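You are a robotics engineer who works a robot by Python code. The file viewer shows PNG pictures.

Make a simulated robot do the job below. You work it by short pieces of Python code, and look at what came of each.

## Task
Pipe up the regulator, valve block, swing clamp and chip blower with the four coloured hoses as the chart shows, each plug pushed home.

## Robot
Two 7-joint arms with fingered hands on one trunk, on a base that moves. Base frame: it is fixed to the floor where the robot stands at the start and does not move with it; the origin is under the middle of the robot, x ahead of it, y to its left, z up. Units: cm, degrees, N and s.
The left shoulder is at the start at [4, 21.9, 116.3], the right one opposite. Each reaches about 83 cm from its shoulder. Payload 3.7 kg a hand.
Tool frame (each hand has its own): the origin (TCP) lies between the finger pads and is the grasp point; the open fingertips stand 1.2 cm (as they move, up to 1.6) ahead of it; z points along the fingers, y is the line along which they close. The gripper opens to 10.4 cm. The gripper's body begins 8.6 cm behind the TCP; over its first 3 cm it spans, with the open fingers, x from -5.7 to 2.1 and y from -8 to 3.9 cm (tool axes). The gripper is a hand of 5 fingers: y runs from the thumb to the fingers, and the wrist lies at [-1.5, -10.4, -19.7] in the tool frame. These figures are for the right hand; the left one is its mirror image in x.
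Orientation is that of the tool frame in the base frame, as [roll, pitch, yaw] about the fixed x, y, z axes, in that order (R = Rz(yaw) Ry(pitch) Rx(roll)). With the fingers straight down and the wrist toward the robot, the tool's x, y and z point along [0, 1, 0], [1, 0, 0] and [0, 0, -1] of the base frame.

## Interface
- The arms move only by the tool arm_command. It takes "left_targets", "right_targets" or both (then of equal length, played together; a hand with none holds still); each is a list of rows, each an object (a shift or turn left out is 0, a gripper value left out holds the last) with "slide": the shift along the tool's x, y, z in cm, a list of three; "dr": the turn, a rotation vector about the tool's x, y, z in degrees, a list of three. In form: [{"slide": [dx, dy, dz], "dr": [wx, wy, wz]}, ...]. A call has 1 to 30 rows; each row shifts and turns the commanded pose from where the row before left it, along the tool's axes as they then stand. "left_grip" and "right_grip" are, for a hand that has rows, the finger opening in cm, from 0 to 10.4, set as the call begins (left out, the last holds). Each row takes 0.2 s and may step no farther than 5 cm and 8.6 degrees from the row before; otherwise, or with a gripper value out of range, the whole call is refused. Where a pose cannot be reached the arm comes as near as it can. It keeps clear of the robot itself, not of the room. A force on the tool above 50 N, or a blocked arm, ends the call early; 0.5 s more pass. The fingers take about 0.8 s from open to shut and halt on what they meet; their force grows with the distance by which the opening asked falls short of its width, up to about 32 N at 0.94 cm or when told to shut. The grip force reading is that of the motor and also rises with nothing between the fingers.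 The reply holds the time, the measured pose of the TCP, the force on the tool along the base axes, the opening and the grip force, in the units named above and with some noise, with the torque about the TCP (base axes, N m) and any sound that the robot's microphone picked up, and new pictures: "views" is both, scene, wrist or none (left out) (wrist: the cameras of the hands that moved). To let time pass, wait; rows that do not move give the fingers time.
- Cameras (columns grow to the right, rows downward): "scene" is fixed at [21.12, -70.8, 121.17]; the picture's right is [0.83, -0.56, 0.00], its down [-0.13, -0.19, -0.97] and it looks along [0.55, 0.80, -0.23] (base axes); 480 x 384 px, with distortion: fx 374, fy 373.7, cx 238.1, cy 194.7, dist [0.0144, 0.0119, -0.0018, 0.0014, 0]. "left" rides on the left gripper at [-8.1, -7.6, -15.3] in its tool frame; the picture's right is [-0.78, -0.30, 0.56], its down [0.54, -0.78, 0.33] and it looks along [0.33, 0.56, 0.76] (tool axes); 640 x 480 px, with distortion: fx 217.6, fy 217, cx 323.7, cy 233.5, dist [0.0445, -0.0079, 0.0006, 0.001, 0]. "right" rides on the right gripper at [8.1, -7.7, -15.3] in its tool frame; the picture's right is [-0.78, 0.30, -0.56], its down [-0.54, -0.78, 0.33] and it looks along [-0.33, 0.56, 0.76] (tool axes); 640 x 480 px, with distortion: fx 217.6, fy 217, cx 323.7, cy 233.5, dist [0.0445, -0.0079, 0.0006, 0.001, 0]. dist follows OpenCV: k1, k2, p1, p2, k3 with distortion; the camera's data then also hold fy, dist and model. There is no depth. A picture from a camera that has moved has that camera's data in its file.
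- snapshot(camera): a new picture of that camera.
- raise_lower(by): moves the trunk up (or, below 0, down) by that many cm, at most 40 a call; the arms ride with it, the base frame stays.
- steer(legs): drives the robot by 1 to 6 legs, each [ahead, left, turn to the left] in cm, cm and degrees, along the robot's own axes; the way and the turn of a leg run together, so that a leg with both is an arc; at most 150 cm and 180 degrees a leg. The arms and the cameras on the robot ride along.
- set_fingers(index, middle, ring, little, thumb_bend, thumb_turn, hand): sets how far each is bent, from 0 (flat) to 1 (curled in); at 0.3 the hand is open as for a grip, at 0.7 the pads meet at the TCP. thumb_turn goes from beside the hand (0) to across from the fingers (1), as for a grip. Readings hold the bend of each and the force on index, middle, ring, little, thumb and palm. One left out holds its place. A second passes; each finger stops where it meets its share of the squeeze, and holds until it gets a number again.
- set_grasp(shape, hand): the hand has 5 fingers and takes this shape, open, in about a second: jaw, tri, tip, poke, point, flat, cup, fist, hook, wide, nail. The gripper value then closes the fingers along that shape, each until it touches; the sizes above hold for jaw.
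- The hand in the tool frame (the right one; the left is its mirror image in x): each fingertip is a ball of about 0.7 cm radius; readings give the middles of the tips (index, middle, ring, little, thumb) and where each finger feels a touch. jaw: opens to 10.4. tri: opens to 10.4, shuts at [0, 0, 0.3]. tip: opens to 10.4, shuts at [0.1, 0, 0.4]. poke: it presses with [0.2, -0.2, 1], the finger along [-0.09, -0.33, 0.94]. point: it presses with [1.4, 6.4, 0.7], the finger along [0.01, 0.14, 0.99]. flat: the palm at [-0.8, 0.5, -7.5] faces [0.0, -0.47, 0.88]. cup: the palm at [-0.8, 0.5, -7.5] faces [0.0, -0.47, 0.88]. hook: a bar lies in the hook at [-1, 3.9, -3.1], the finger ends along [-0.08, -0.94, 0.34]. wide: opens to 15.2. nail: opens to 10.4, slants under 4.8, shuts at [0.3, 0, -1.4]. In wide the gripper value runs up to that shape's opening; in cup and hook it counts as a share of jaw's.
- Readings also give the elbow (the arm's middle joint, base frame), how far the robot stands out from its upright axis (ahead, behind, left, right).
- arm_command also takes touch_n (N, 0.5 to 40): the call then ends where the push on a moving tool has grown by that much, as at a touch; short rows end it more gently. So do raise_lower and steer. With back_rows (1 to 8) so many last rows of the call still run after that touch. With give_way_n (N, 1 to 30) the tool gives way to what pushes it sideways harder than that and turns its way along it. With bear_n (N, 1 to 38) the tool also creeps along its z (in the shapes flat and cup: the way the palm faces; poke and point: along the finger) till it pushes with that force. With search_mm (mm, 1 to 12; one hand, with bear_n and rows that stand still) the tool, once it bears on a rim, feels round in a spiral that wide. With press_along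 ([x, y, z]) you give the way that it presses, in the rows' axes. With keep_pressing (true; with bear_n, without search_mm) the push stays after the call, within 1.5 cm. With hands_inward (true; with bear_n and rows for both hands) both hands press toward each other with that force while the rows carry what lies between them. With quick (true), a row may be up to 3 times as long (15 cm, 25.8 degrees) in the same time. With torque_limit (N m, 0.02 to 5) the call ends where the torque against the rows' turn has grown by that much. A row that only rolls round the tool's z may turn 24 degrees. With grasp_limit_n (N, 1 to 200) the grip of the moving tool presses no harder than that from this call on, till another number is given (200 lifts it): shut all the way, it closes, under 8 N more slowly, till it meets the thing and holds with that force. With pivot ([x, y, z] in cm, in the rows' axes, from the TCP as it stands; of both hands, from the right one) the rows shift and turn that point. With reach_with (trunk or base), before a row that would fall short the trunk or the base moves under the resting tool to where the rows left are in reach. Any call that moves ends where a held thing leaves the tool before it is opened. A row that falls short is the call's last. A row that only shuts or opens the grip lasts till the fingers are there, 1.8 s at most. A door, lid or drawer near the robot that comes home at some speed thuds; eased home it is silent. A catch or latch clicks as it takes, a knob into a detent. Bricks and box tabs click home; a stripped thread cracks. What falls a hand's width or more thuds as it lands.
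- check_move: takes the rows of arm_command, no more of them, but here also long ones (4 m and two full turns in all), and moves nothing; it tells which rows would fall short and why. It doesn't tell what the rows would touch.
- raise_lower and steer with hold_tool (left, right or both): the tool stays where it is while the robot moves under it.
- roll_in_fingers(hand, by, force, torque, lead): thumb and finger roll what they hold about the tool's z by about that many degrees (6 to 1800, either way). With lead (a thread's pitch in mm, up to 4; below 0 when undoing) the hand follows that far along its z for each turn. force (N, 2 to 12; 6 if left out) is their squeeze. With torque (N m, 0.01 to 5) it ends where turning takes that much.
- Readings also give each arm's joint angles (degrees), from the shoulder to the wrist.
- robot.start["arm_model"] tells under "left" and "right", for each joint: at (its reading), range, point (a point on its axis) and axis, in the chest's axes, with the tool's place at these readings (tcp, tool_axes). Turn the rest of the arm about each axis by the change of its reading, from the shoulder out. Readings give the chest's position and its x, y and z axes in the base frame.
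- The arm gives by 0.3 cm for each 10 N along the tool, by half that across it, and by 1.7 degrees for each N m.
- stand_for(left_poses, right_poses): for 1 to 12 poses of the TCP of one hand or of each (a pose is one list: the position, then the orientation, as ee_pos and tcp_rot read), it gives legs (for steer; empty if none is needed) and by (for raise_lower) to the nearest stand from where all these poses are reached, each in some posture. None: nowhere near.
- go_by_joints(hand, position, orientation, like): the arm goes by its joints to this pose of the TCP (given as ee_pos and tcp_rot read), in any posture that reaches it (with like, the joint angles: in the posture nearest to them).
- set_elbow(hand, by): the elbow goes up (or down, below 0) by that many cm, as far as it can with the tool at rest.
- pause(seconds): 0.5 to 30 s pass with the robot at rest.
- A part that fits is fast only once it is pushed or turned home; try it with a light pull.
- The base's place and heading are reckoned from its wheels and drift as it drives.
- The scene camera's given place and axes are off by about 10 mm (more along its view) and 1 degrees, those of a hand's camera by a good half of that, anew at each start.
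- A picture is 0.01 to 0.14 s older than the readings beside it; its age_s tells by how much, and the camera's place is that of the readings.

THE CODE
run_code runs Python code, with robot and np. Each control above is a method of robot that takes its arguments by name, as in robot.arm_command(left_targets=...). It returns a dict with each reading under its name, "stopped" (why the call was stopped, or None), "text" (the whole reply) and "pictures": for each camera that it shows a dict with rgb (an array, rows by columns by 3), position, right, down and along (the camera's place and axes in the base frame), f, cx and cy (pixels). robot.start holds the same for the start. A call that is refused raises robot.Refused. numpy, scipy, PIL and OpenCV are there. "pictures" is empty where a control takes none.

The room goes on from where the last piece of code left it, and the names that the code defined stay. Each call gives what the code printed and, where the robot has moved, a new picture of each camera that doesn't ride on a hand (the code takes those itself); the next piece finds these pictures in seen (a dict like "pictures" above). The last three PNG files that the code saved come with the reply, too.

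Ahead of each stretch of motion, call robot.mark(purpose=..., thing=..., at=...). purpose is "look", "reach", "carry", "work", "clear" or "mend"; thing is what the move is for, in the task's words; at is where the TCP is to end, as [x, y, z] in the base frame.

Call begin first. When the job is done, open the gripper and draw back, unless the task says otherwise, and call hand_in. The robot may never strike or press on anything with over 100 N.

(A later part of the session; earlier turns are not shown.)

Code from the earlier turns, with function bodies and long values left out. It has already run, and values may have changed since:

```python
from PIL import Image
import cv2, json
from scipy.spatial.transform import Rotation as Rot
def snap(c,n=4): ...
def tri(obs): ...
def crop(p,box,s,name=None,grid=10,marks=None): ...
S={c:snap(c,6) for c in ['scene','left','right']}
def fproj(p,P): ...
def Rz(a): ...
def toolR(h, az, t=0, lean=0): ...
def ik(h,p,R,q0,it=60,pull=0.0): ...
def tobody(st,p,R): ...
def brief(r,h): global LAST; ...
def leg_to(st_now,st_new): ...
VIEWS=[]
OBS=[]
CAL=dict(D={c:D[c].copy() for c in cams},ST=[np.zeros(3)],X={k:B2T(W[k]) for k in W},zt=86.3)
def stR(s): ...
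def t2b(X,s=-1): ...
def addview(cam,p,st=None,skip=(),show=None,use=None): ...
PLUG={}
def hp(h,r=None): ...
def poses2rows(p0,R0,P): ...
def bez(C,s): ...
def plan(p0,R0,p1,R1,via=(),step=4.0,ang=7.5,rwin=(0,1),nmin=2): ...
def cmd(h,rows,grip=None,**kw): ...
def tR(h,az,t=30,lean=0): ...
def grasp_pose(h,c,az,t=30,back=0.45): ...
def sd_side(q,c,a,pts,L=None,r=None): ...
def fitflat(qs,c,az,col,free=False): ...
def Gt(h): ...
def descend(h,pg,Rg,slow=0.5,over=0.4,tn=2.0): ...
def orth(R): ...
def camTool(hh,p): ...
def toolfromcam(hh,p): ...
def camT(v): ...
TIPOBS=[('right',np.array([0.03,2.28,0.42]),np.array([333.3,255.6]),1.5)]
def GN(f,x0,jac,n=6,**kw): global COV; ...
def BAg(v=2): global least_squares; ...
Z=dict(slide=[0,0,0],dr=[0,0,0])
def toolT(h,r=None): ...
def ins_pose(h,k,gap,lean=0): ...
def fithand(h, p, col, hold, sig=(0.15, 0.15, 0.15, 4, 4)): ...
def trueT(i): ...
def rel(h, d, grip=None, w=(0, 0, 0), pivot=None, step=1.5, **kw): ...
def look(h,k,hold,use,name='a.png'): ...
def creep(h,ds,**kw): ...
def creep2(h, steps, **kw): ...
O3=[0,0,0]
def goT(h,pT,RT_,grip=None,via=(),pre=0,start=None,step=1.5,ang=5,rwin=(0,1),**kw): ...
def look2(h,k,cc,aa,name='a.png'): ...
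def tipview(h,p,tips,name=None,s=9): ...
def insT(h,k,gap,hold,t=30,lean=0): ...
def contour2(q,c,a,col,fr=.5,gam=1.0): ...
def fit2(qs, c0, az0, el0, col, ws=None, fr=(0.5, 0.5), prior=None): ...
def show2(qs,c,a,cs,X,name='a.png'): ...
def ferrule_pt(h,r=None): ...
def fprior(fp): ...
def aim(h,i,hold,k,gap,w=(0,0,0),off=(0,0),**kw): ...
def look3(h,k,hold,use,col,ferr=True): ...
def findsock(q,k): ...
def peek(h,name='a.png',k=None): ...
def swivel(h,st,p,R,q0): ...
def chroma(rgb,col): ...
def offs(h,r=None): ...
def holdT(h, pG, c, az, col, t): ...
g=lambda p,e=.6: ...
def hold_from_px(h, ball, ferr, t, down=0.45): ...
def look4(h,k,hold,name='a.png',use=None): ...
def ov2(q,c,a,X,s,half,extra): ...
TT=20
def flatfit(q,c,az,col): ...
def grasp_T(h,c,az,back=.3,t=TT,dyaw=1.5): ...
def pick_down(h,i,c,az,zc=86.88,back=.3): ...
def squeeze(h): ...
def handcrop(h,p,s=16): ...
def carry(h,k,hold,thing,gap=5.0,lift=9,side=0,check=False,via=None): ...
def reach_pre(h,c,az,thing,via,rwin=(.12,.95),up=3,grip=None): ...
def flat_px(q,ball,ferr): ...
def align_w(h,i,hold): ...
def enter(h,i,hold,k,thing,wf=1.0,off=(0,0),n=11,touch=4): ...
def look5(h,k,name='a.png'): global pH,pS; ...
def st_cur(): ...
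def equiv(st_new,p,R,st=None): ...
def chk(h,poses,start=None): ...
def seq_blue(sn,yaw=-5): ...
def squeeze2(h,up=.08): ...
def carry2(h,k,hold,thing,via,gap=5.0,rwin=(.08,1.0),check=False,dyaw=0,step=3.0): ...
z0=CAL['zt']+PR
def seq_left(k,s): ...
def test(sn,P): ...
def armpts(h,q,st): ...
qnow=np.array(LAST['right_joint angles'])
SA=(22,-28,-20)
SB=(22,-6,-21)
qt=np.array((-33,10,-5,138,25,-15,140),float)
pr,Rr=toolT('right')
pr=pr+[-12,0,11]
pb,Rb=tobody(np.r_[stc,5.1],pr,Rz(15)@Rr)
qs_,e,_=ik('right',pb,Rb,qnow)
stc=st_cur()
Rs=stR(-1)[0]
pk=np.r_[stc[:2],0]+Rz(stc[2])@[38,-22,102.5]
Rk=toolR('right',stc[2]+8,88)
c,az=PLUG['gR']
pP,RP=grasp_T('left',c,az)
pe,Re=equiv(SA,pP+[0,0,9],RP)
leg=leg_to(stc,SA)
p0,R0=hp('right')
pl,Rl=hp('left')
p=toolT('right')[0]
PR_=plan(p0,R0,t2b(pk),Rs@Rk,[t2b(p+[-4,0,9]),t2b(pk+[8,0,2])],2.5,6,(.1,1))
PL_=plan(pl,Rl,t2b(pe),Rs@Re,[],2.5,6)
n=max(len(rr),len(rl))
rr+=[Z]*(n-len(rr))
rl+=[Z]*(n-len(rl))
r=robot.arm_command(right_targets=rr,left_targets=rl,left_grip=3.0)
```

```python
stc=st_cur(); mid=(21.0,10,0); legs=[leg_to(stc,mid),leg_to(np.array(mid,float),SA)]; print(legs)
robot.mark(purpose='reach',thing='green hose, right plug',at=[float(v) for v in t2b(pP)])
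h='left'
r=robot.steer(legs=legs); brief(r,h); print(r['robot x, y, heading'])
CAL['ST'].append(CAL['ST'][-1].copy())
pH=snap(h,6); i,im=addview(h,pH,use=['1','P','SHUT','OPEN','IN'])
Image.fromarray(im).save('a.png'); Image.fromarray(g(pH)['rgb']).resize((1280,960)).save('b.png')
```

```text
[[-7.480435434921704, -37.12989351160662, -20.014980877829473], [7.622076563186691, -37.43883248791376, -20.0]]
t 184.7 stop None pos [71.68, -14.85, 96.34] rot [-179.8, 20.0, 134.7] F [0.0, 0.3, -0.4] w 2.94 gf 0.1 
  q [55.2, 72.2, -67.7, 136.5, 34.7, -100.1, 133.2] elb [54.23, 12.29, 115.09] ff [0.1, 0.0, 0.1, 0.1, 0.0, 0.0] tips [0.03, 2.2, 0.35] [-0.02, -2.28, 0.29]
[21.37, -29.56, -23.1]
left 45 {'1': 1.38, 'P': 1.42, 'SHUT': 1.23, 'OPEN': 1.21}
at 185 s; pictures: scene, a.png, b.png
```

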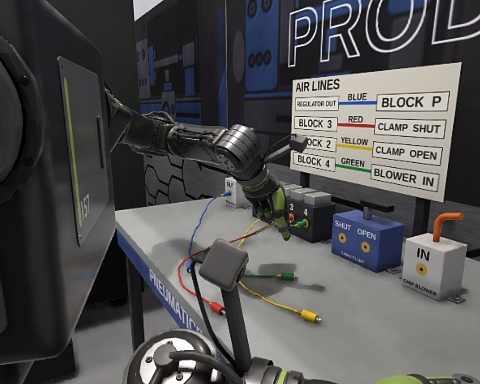

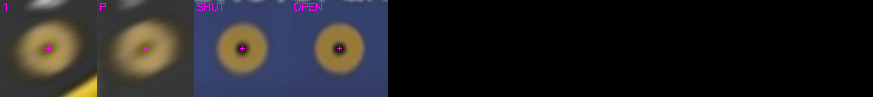

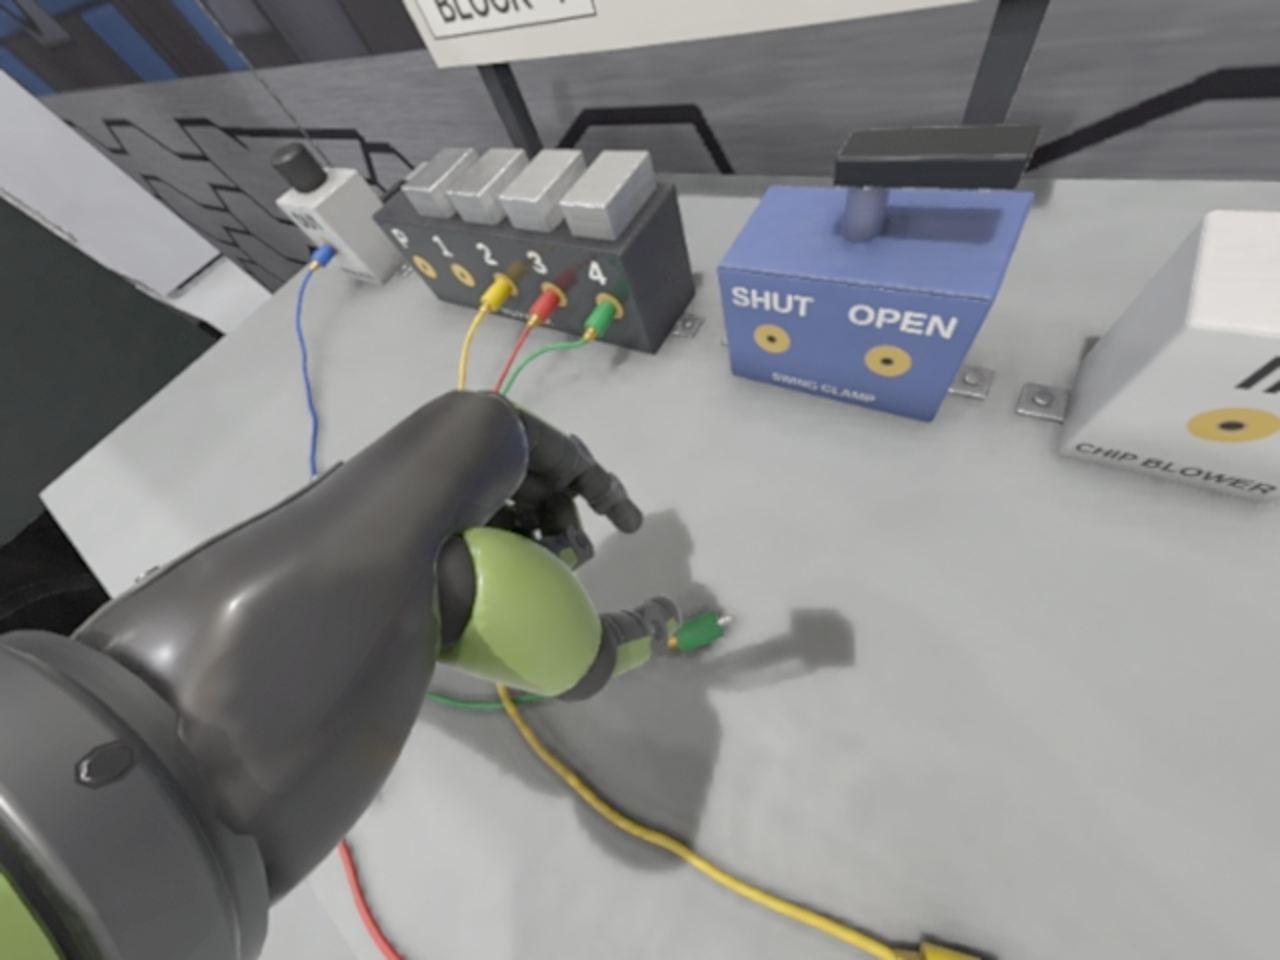

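```python
Image.fromarray(crop(g(pH),(590,195,640,230),20,grid=5,marks=[(615.8,212.3)])).save('b.png')
def toolpatch(hh,p,P,half=2.0,ppc=60):
    q=camTool(hh,p); sx=1 if hh=='right' else -1; P=np.array(P,float)
    n=P-np.array([8.1,-7.7,-15.3]); n/=np.linalg.norm(n); e1=np.cross([0,1,0],n); e1/=np.linalg.norm(e1); e2=np.cross(n,e1)
    s=np.arange(-half,half,1/ppc); A,B=np.meshgrid(s,s); W=(P+A.reshape(-1,1)*e1-B.reshape(-1,1)*e2)*[sx,1,1]
    uv=fproj(q,W).reshape(A.shape+(2,)).astype(np.float32)
    return cv2.remap(g(p,.6)['rgb'],uv[...,0],uv[...,1],cv2.INTER_CUBIC),e1,e2
def cmp_tips(pR,pL,pts=([0,2.25,.36],[0,-2.28,.27]),name='a.png'):
    rows=[]
    for P in pts:
        a=toolpatch('right',pR,P)[0].copy(); b=toolpatch('left',pL,P)[0].copy(); m=np.dstack([a.mean(2),b.mean(2),b.mean(2)]).astype(np.uint8)
        im=np.hstack([a,b,m]); 
        for x in (120,360,600): cv2.drawMarker(im,(x,120),(255,0,255),cv2.MARKER_CROSS,9,1)
        rows.append(im)
    Image.fromarray(np.vstack(rows)).resize((1440,960)).save(name)
cmp_tips(VIEWS[26]['p'],pH); print(CAL['D'])
```

```text
{'scene': array([ 0.24,  0.16,  0.51, -0.05, -0.15, -0.07]), 'left': array([ 0.55, -0.01,  0.94,  0.09, -0.19, -0.09]), 'right': array([-0.24, -0.13,  0.02, -0.18,  0.4 , -0.3 ])}
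at 185 s; pictures: b.png, a.png
```

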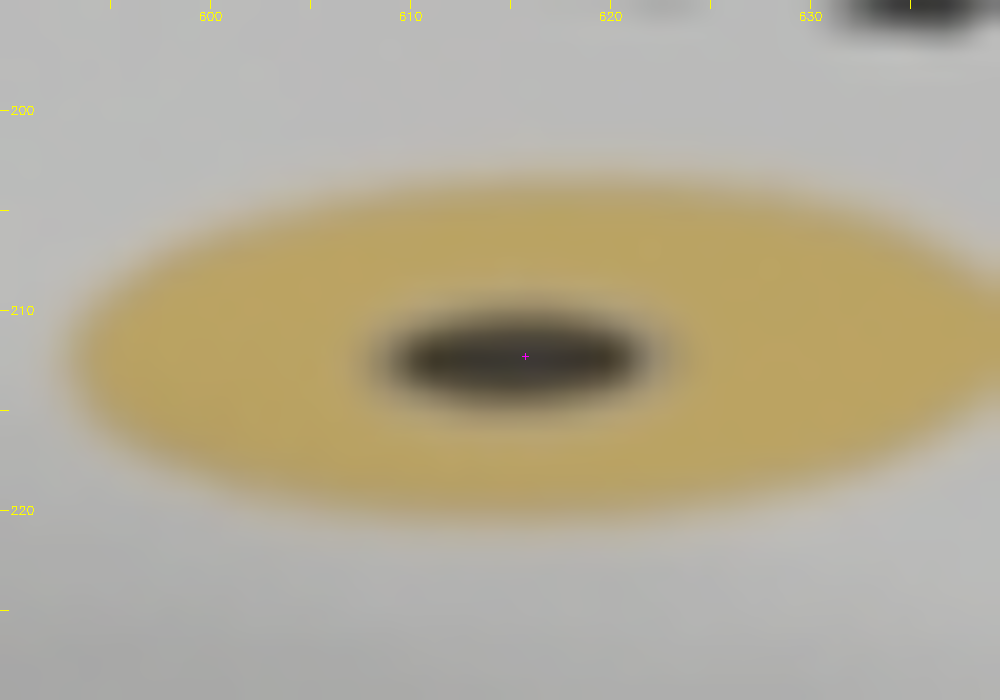

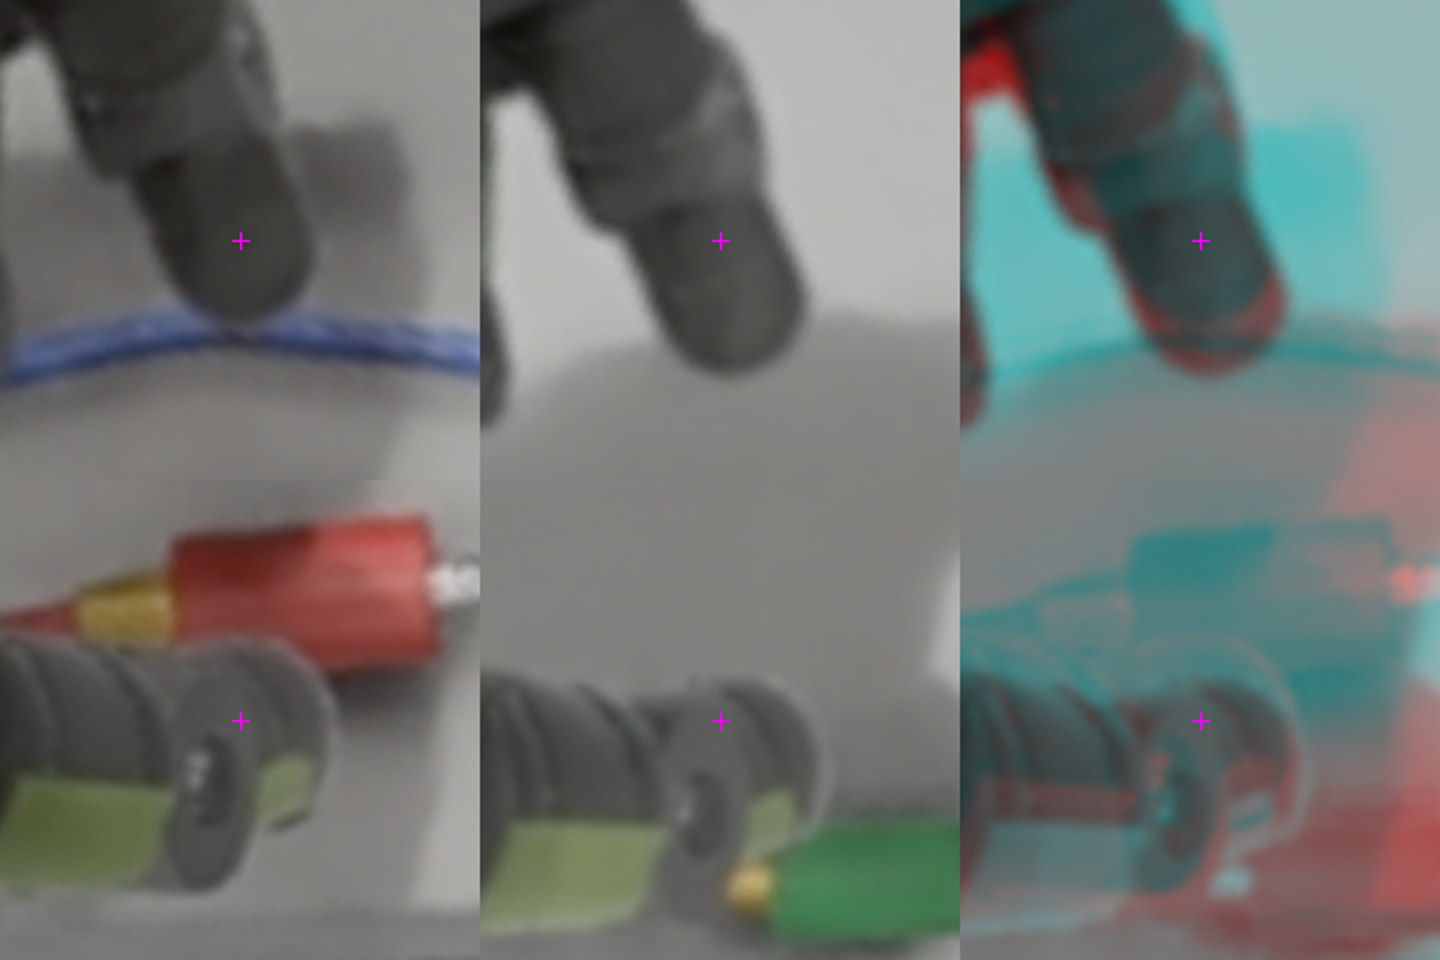

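```python
for P in ([0,2.25,.36],[0,-2.28,.27]):
    _,e1,e2=toolpatch('left',pH,P); uv=fproj(camTool('left',pH),(np.array(P)+.09*e1-.37*e2)*[-1,1,1])[0]
    TIPOBS.append(('left',np.array(P)*[-1,1,1],uv,.4))
OBS.append((i,'IN',np.array([615.6,212.4]),.4))
OBS[:]=[(o[0],o[1],o[2],.4) if (o[0]==i and o[1] in 'P1') else o for o in OBS]
BAg(1); print(CAL['X']['IN'],CAL['X']['OPEN'],CAL['X']['SHUT'],trueT(i)[0],toolT(h)[0],st_cur())
for t in TIPOBS: print(fproj(camTool(t[0],S[t[0]]),t[1])[0]-t[2])
q=camT(VIEWS[i]); c,az=PLUG['gR']; c1,az1,ov=flatfit(q,c,az,'g'); print(c,az,'->',c1,az1)
u=fproj(q,c1)[0].astype(int)
Image.fromarray(np.hstack([ov,crop(g(pH,.7),(u[0]-20,u[1]-20,u[0]+20,u[1]+20),16,grid=5)])).save('a.png')
```

```text
cost 30.4 {'scene': array([ 0.19,  0.18,  0.61, -0.06, -0.23, -0.11]), 'left': array([ 0.33, -0.43,  0.89,  0.33, -0.31, -0.33]), 'right': array([-0.25, -0.15,  0.04, -0.17,  0.38, -0.36])} ST [-0.36  0.57  0.37] zt 86.00 zs 90.82
  v 45 left [-0.01 -0.03 -0.05 -0.04  0.    0.  ] 1(-0.1,-0.0) P(0.0,-0.0) SHUT(-0.0,-0.0) OPEN(0.0,0.0) IN(0.1,0.0)
[ 90.52 -28.08  90.82] [ 90.52 -14.59  90.82] [90.52 -7.59 90.82] [72.69 -9.53 96.36] [72.9  -9.49 96.34] [ 23.83 -27.91 -18.82]
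[-0.39 -0.3 ]
[-0.11  0.16]
[ 0.03 -0.21]
   L,r [2.32 0.71]
[ 72.   -11.02  86.69] -40.45698736894953 -> [ 72.21 -10.84  86.69] -40.39437240615647
at 185 s; pictures: a.png
```

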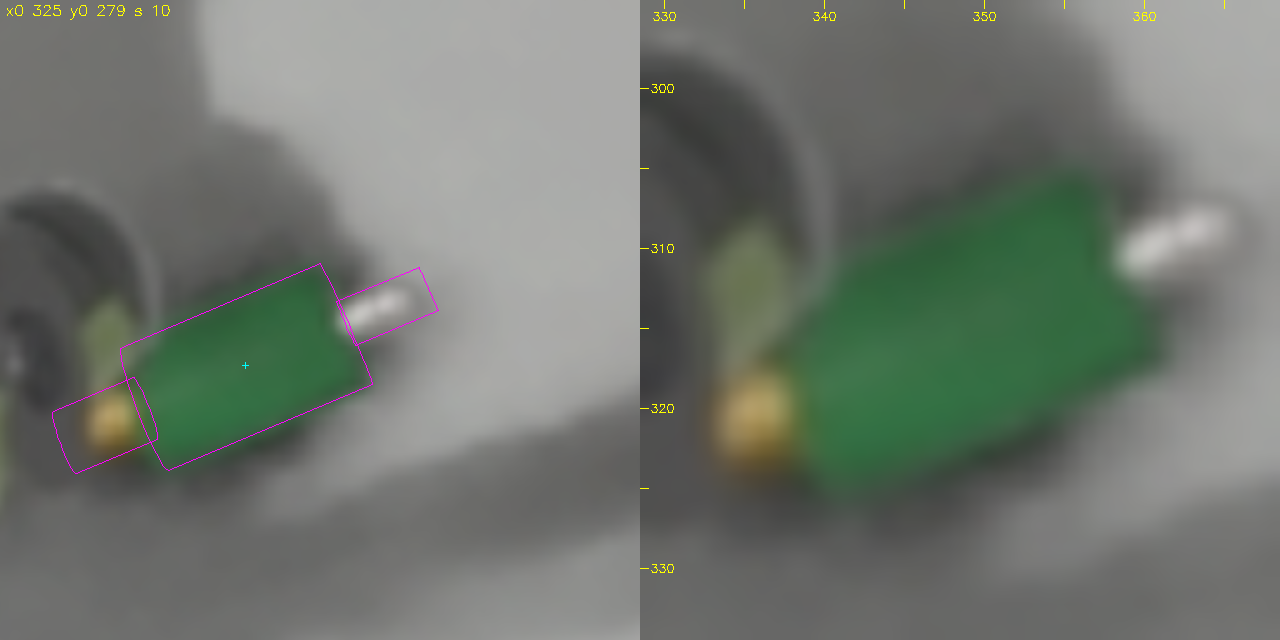

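```python
PLUG['gR']=(np.array([72.15,-10.88,z0]),-40.4)
for k,s in [('gR','IN'),('yR','OPEN')]: print(chk('left',seq_left(k,s)).split('\n')[0][:300])
c,az=PLUG['gR']; pT,R1=grasp_T(h,c,az); p,R=trueT(i)
r=cmd(h,poses2rows(p,R,plan(p,R,pT+[0,0,2.6],R1,step=2)))
pH=snap(h,6); i,im=addview(h,pH,use=['SHUT','OPEN','IN']); BAg(0); print(trueT(i)[0],toolT(h)[0])
q=camT(VIEWS[i]); c1,az1,ov=flatfit(q,c,az,'g'); print(c1,az1)
def flatshow(q,c,ov,name='a.png'):
    u=fproj(q,c)[0].astype(int); Image.fromarray(np.hstack([ov,crop(g(q,.7),(u[0]-28,u[1]-20,u[0]+28,u[1]+20),16,grid=5)])).save(name)
flatshow(q,c1,ov)
```

```text
every row is in reach
every row is in reach
t 186.4 stop None pos [70.55, -16.1, 89.79] rot [180.0, 19.9, 134.1] F [-0.9, 0.0, 0.0] w 2.94 gf 0.2 
  q [46.8, 68.2, -73.1, 133.0, 23.2, -96.1, 138.3] elb [54.33, 11.01, 112.47] ff [0.0, 0.0, 0.0, 0.0, 0.0, 0.0] tips [0.03, 2.2, 0.35] [-0.02, -2.28, 0.29]
  > left joints allow a turn about the tool's z of: [90.0, -50.0]
left 46 {'SHUT': 1.2, 'OPEN': 1.2}
[ 71.72 -10.85  89.87] [ 71.8  -10.79  89.79]
   L,r [2.41 0.71]
[ 72.22 -10.86  86.69] -42.52434537185577
at 186 s; pictures: scene, a.png
```

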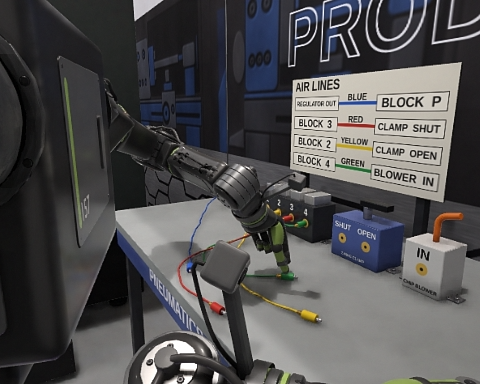

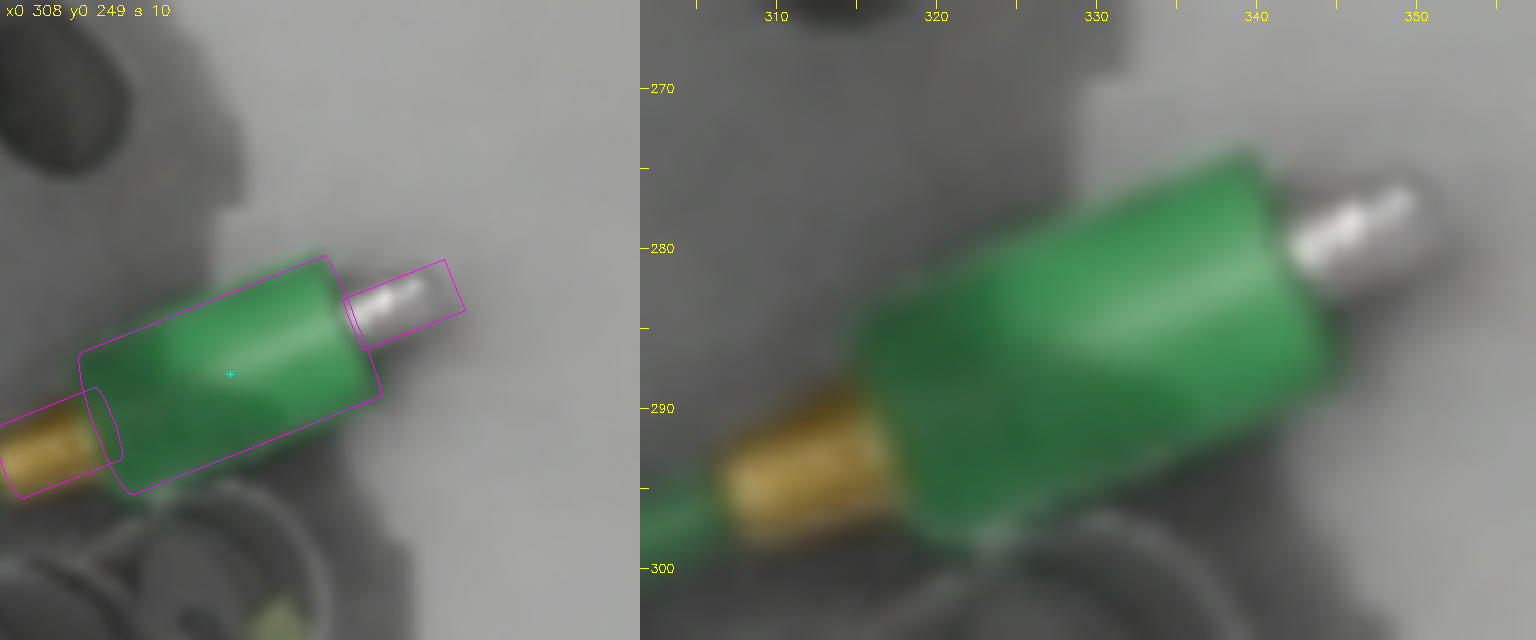

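```python
c2,az2=flat_px(q,(349.2,278.0),(311.8,293.9))
c=(c1+c2)/2; az=(az1+az2)/2; print(c,az)
r=pick_down(h,i,c,az,zc=86.95)
pH=snap(h,6); Image.fromarray(handcrop(h,pH)).save('a.png')
```

```text
px: L 3.84 [ 72.14 -10.78  86.69] -41.194010120383545
[ 72.18 -10.82  86.69] -41.859177746119656
t 188.5 stop None pos [70.83, -15.64, 87.16] rot [179.9, 20.0, 131.8] F [-1.3, 0.5, 7.1] w 1.91 gf 0.0 
  q [43.8, 68.6, -74.7, 130.2, 19.1, -90.4, 137.9] elb [53.44, 11.96, 111.88] ff [0.7, 0.1, 0.0, 0.1, 6.0, 0.1] tips [0.07, 1.71, 0.38] [-0.01, -1.76, 0.36]
  > left_touch: [[0.55, 1.79, 1.19], -, -, -, [0.67, -1.9, 1.04]]
  > left joints allow a turn about the tool's z of: [100.0, -60.0]
  tips(table) [73.27 -9.12 86.78] [ 70.92 -11.67  86.82] contact-tip [array([-0.07,  0.18, -0.93]), array([-0.39,  0.18, -0.87])]
at 189 s; pictures: scene, a.png
```

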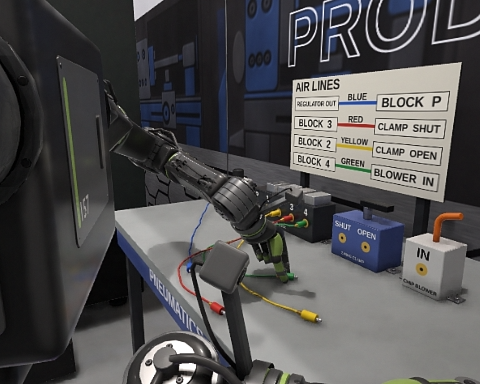

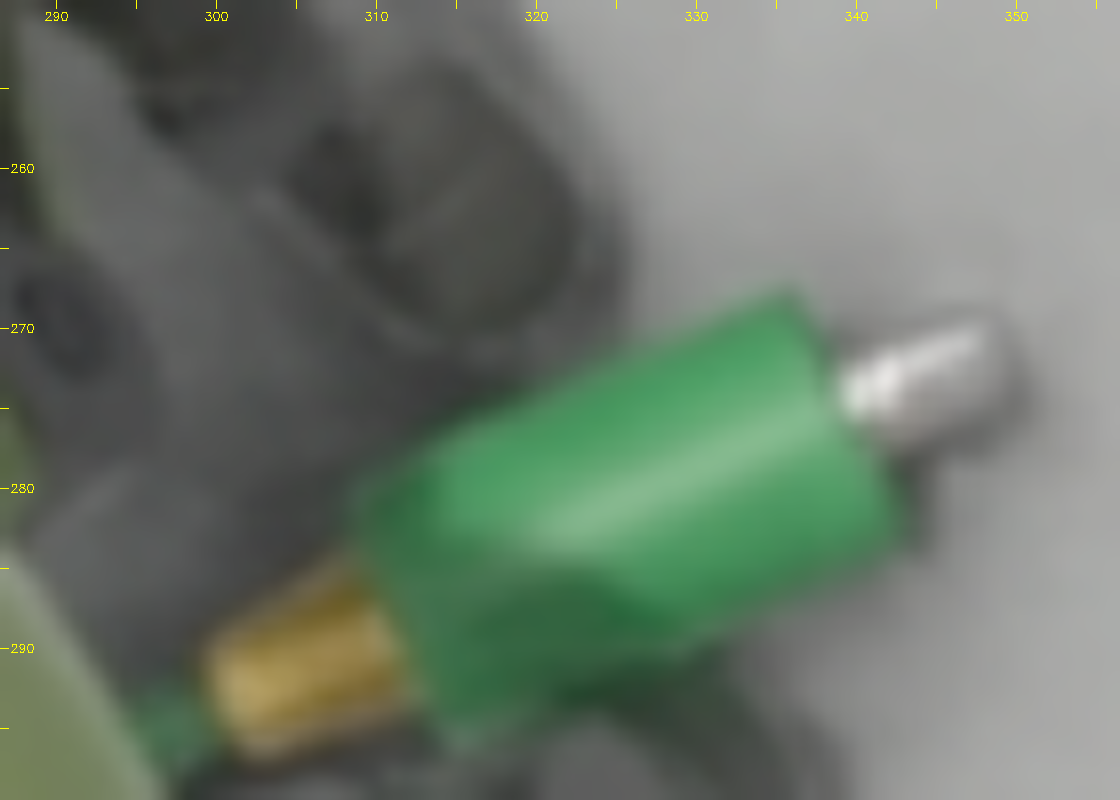

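```python
print(hold_from_px(h,(347,272.6),(305.6,290.3),TT,down=.58))
r=squeeze2(h,.1)
pH=snap(h,6); Image.fromarray(handcrop(h,pH)).save('a.png')
```

```text
ball-ferrule 3.75
{'c': array([-0.12, -0.14,  0.66]), 'a': array([-0.94,  0.01,  0.34])}
t 189.8 stop None pos [70.84, -15.69, 87.13] rot [-180.0, 20.0, 131.8] F [-0.1, -1.4, 6.4] w 0.9 gf 18.2 
  q [43.7, 68.6, -74.7, 130.2, 19.1, -90.3, 137.9] elb [53.44, 11.96, 111.88] ff [16.6, 0.0, 0.1, 0.0, 18.9, 0.0] tips [-0.12, 1.01, 0.42] [-0.13, -1.32, 0.32]
  > left_mean force: [-1.51, -0.83, 5.15]
  > left_touch: [[-0.09, 0.56, 0.36], -, -, -, [-0.03, -0.88, 0.44]]
  > right_mean force: [0.34, 0.04, -0.33]
  > left joints allow a turn about the tool's z of: [100.0, -60.0]
  F table [ 0.01 -1.4   6.4 ] tq [-0.06  0.04 -0.04] tcp [ 72.05 -10.36  87.13]
  tips(table) [72.94 -9.81 86.78] [ 71.31 -11.47  86.87] contact-tip [array([-0.35, -0.29,  0.05]), array([ 0.27,  0.35, -0.15])]
at 190 s; pictures: scene, a.png
```

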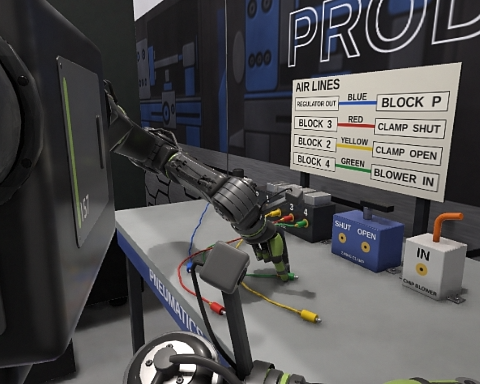

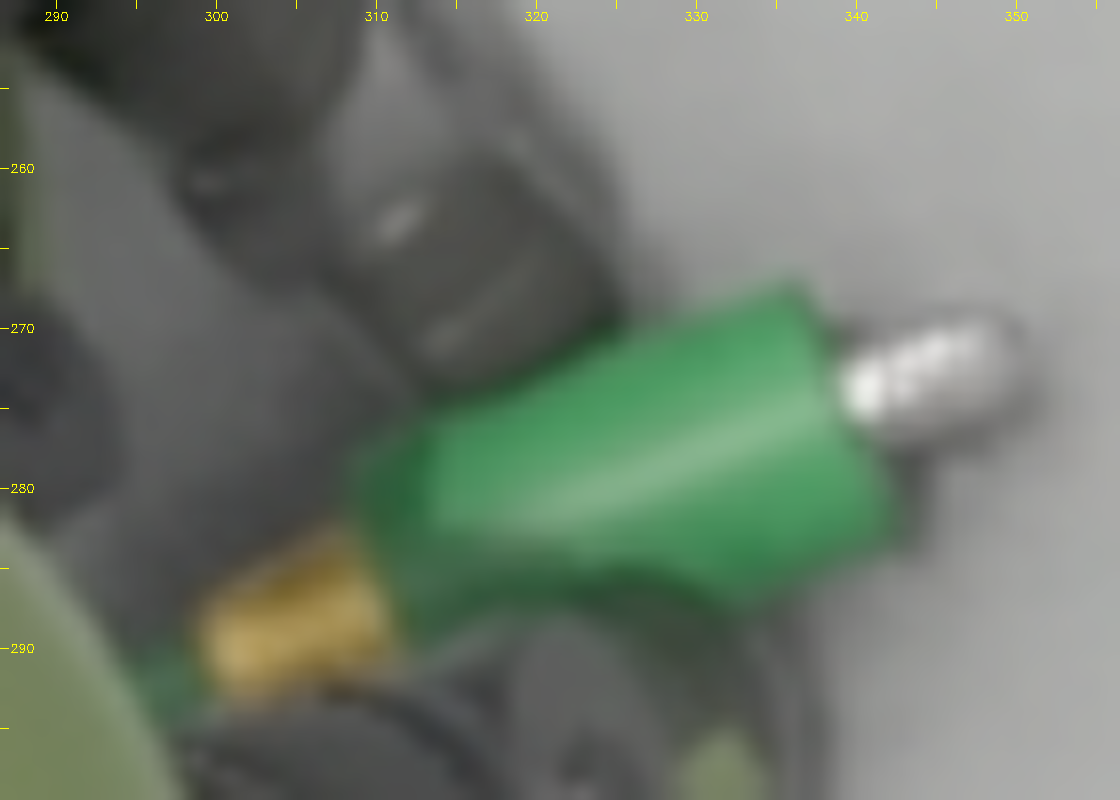

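```python
HOLD=hold_from_px(h,(347.2,272.3),(304.8,288.0),TT,down=.55); print(HOLD, toolT(h)[1]@HOLD['a'])
p=toolT(h)[0]; pT,RT_=insT(h,'IN',4.5,HOLD,t=TT); print(pT,Rot.from_matrix(RT_).as_euler('xyz',degrees=True))
via=[p+[1,-1,7],pT+[-6,2,2]]
r=carry2(h,'IN',HOLD,'green hose plug to blower IN',via,gap=4.5,rwin=(.1,1),step=2.5)
if r:
    i,pS=look4(h,'IN',HOLD,use=['IN','OPEN','SHUT'])
    Image.fromarray(handcrop(h,VIEWS[i]['p'])).save('b.png')
```

```text
ball-ferrule 3.78
{'c': array([-0.16, -0.03,  0.64]), 'a': array([-0.94, -0.04,  0.34])} [ 0.69 -0.73 -0.  ]
[ 83.38 -28.07  91.37] [-180.     20.   -177.42]
t 193.3 stop None pos [80.8, -34.1, 91.13] rot [179.8, 20.0, 178.3] F [-0.1, -0.9, -0.4] w 0.86 gf 8.0 
  q [75.7, 16.1, -89.1, 69.3, 50.9, -114.3, 168.1] elb [63.74, -16.71, 113.48] ff [7.2, 0.0, 0.0, 0.0, 7.4, 0.0] tips [-0.14, 1.08, 0.38] [0.0, -1.31, 0.22]
  > left_touch: [[-0.04, 0.63, 0.54], -, -, -, [0.06, -0.78, 0.41]]
  > left joints allow a turn about the tool's z of: [160.0, 0.0]
  tips(table) [ 83.58 -26.88  90.82] [ 83.5  -29.28  90.92] contact-tip [array([-0.02, -0.45, -0.19]), array([-0.02,  0.53, -0.2 ])]
left 47 {'IN': 1.24, 'OPEN': 1.35, 'SHUT': 1.47}
tcp [ 83.29 -28.05  91.2 ] [ 83.36 -27.98  91.13] tip-socket [-4.59  0.02 -0.16] axis [1. 0. 0.]
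at 193 s; pictures: scene, a.png, b.png
```

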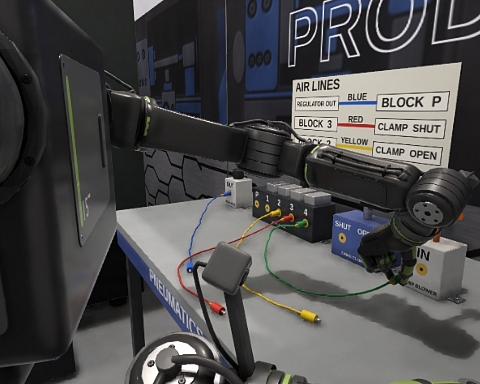

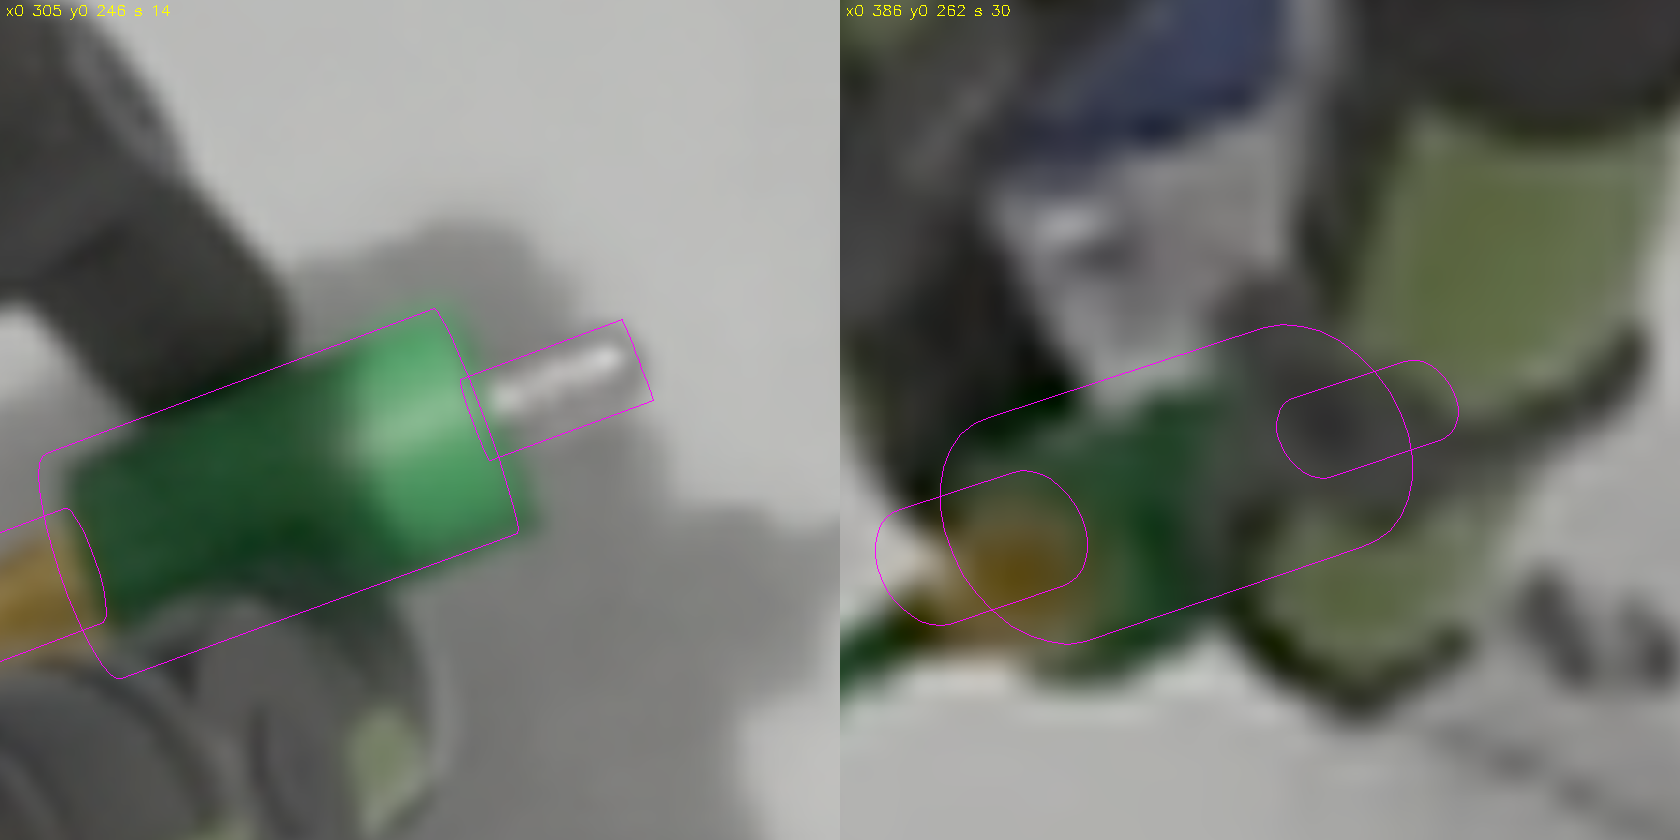

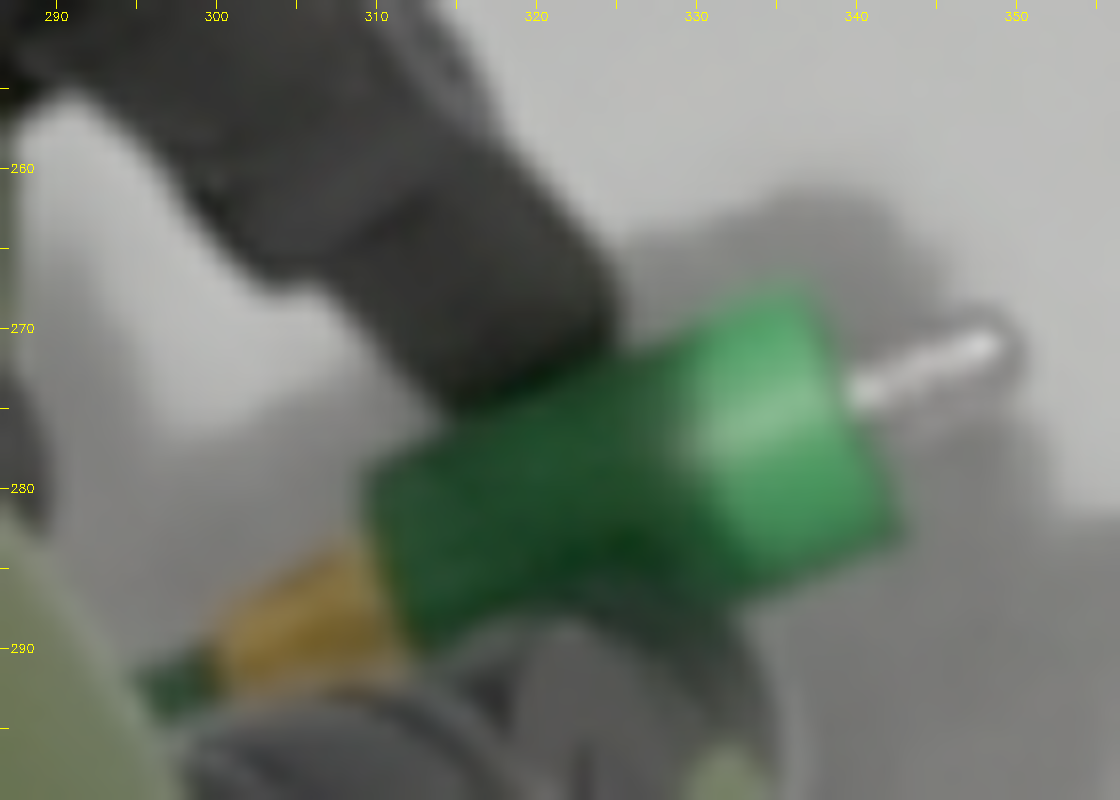

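```python
qh=camT(VIEWS[i]); qs=camT(dict(cam='scene',p=pS,st=0)); p,R=trueT(i)
print(tri([(qh,(305.3,288.5)),(qs,(391.2,280.7))]), p+R@(HOLD['c']-1.75*HOLD['a']))
print(fproj(qs,CAL['X']['IN']), findsock(qs,'SHUT')[:2],fproj(qs,CAL['X']['SHUT']))
Image.fromarray(crop(g(qs,.6),(380,255,430,290),24,grid=5,marks=[fproj(qs,CAL['X']['IN'])[0]])).save('a.png')
print([ (o[1],(fproj(qh,CAL['X'][o[1]])[0]-o[2]).round(1)) for o in OBS if o[0]==i])
Image.fromarray(g(qh)['rgb']).resize((1280,960)).save('b.png')
```

```text
(array([ 81.94, -28.17,  90.56]), [array([0.6, 0.8]), array([-0.4, -0.3])]) [ 81.91 -28.07  90.65]
[[421.   268.93]] (array([341.77, 237.43]), 1.2332097193954057) [[341.76 237.42]]
[('IN', array([-0.,  0.])), ('OPEN', array([0. , 0.1])), ('SHUT', array([ 0. , -0.1]))]
at 193 s; pictures: a.png, b.png
```

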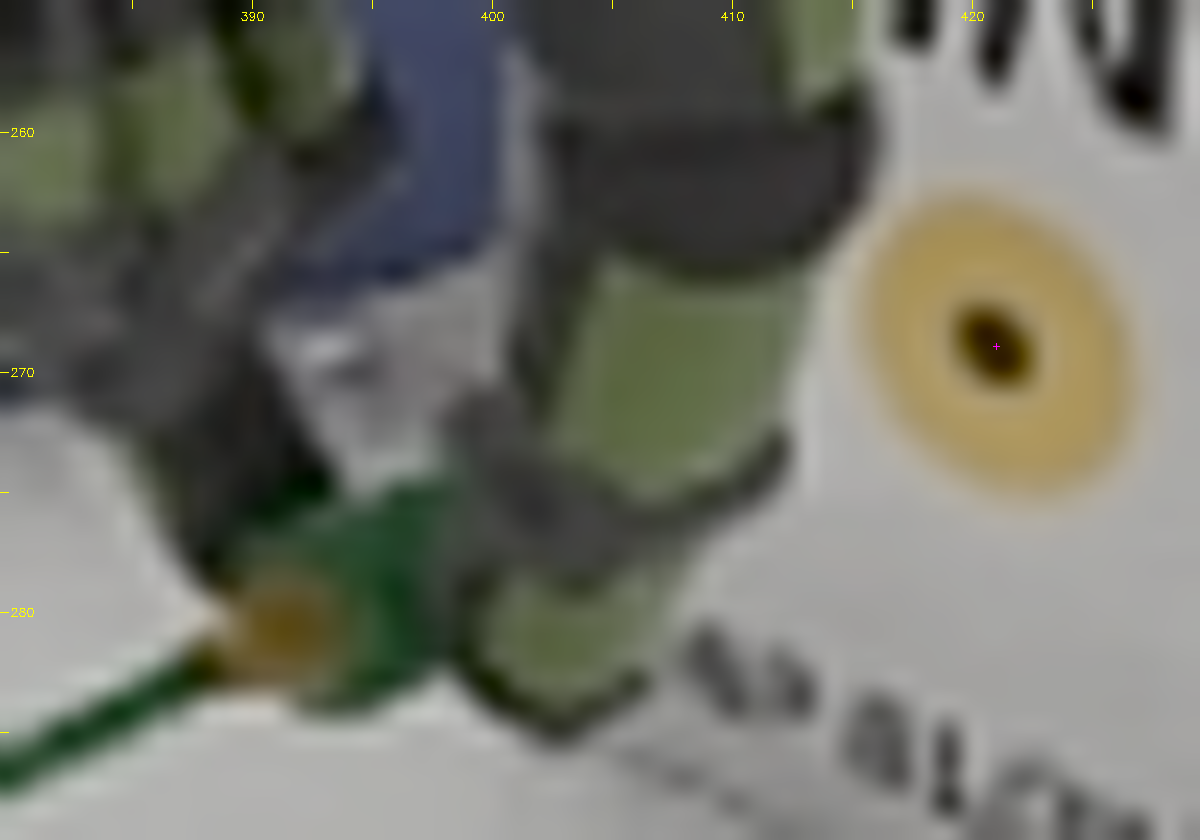

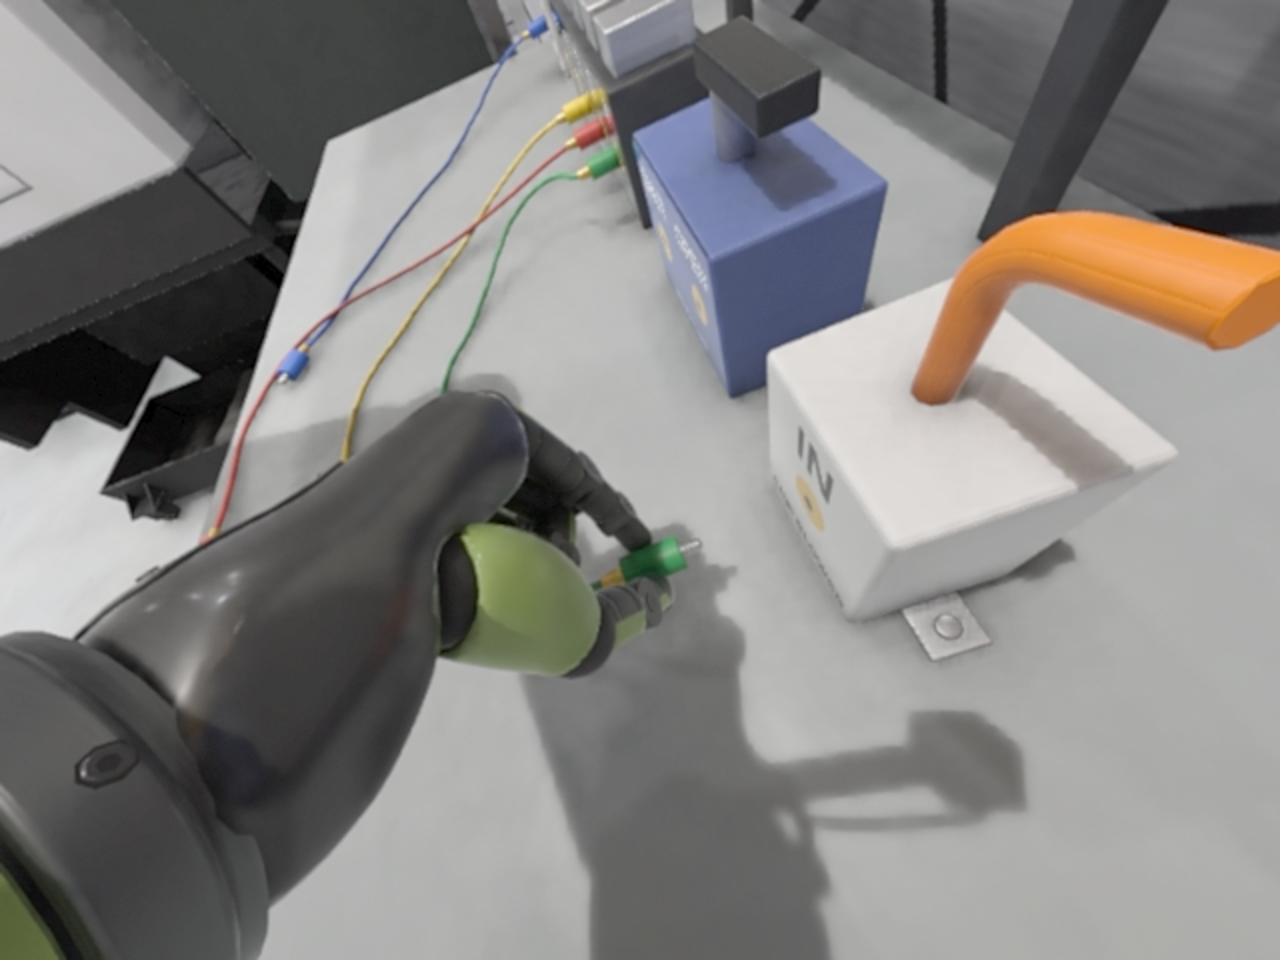

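```python
q0=camT(VIEWS[0]); N=tri([(qh,(626,157)),(q0,(462,216))]); print('nozzle',N,'cam',qh['position'])
HOLD=hold_from_px(h,(347.6,271.9),(305.3,288.3),TT,down=.62); print(HOLD)
w=align_w(h,i,HOLD); print(w); w[2]+=1.0
PURP,THING='carry','green hose plug to blower IN'
if N[0][2]<104 and N[0][0]>93:
    r=aim(h,i,HOLD,'IN',0.8,w=w,off=(0,0)); offs(h)
    i,pS=look4(h,'IN',HOLD); Image.fromarray(handcrop(h,VIEWS[i]['p'])).save('b.png')
```

```text
nozzle (array([ 93.78, -32.26, 101.88]), [array([7.8, 0.3]), array([-0.8,  0.1])]) cam [ 86.35 -34.93 107.67]
  ball-ferrule 3.81
{'c': array([-0.17, -0.02,  0.72]), 'a': array([-0.94, -0.03,  0.34])}
[ 0.    0.19 -1.05]
shift [ 3.76 -0.07  0.24] axis [1.   0.02 0.  ]
t 194.8 stop None pos [84.68, -34.6, 91.39] rot [179.8, 20.0, 178.3] F [0.3, 0.2, -0.7] w 0.86 gf 7.5 
  q [77.2, 12.3, -89.2, 56.6, 49.1, -109.2, 160.2] elb [63.38, -18.62, 114.23] ff [7.2, 0.0, 0.0, 0.0, 7.4, 0.1] tips [-0.14, 1.08, 0.38] [0.0, -1.31, 0.22]
  > left_touch: [[-0.03, 0.55, 0.46], -, -, -, [-0.02, -0.74, 0.34]]
  > left joints allow a turn about the tool's z of: [160.0, -30.0]
  tips(table) [ 87.48 -27.1   91.08] [ 87.4  -29.5   91.18] contact-tip [array([-0.05, -0.53, -0.11]), array([ 0.03,  0.57, -0.1 ])]
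left 48 {}
tcp [ 87.14 -28.13  91.51] [ 87.27 -28.2   91.39] tip-socket [-0.71  0.    0.07] axis [1.   0.02 0.  ]
at 195 s; pictures: scene, a.png, b.png
```

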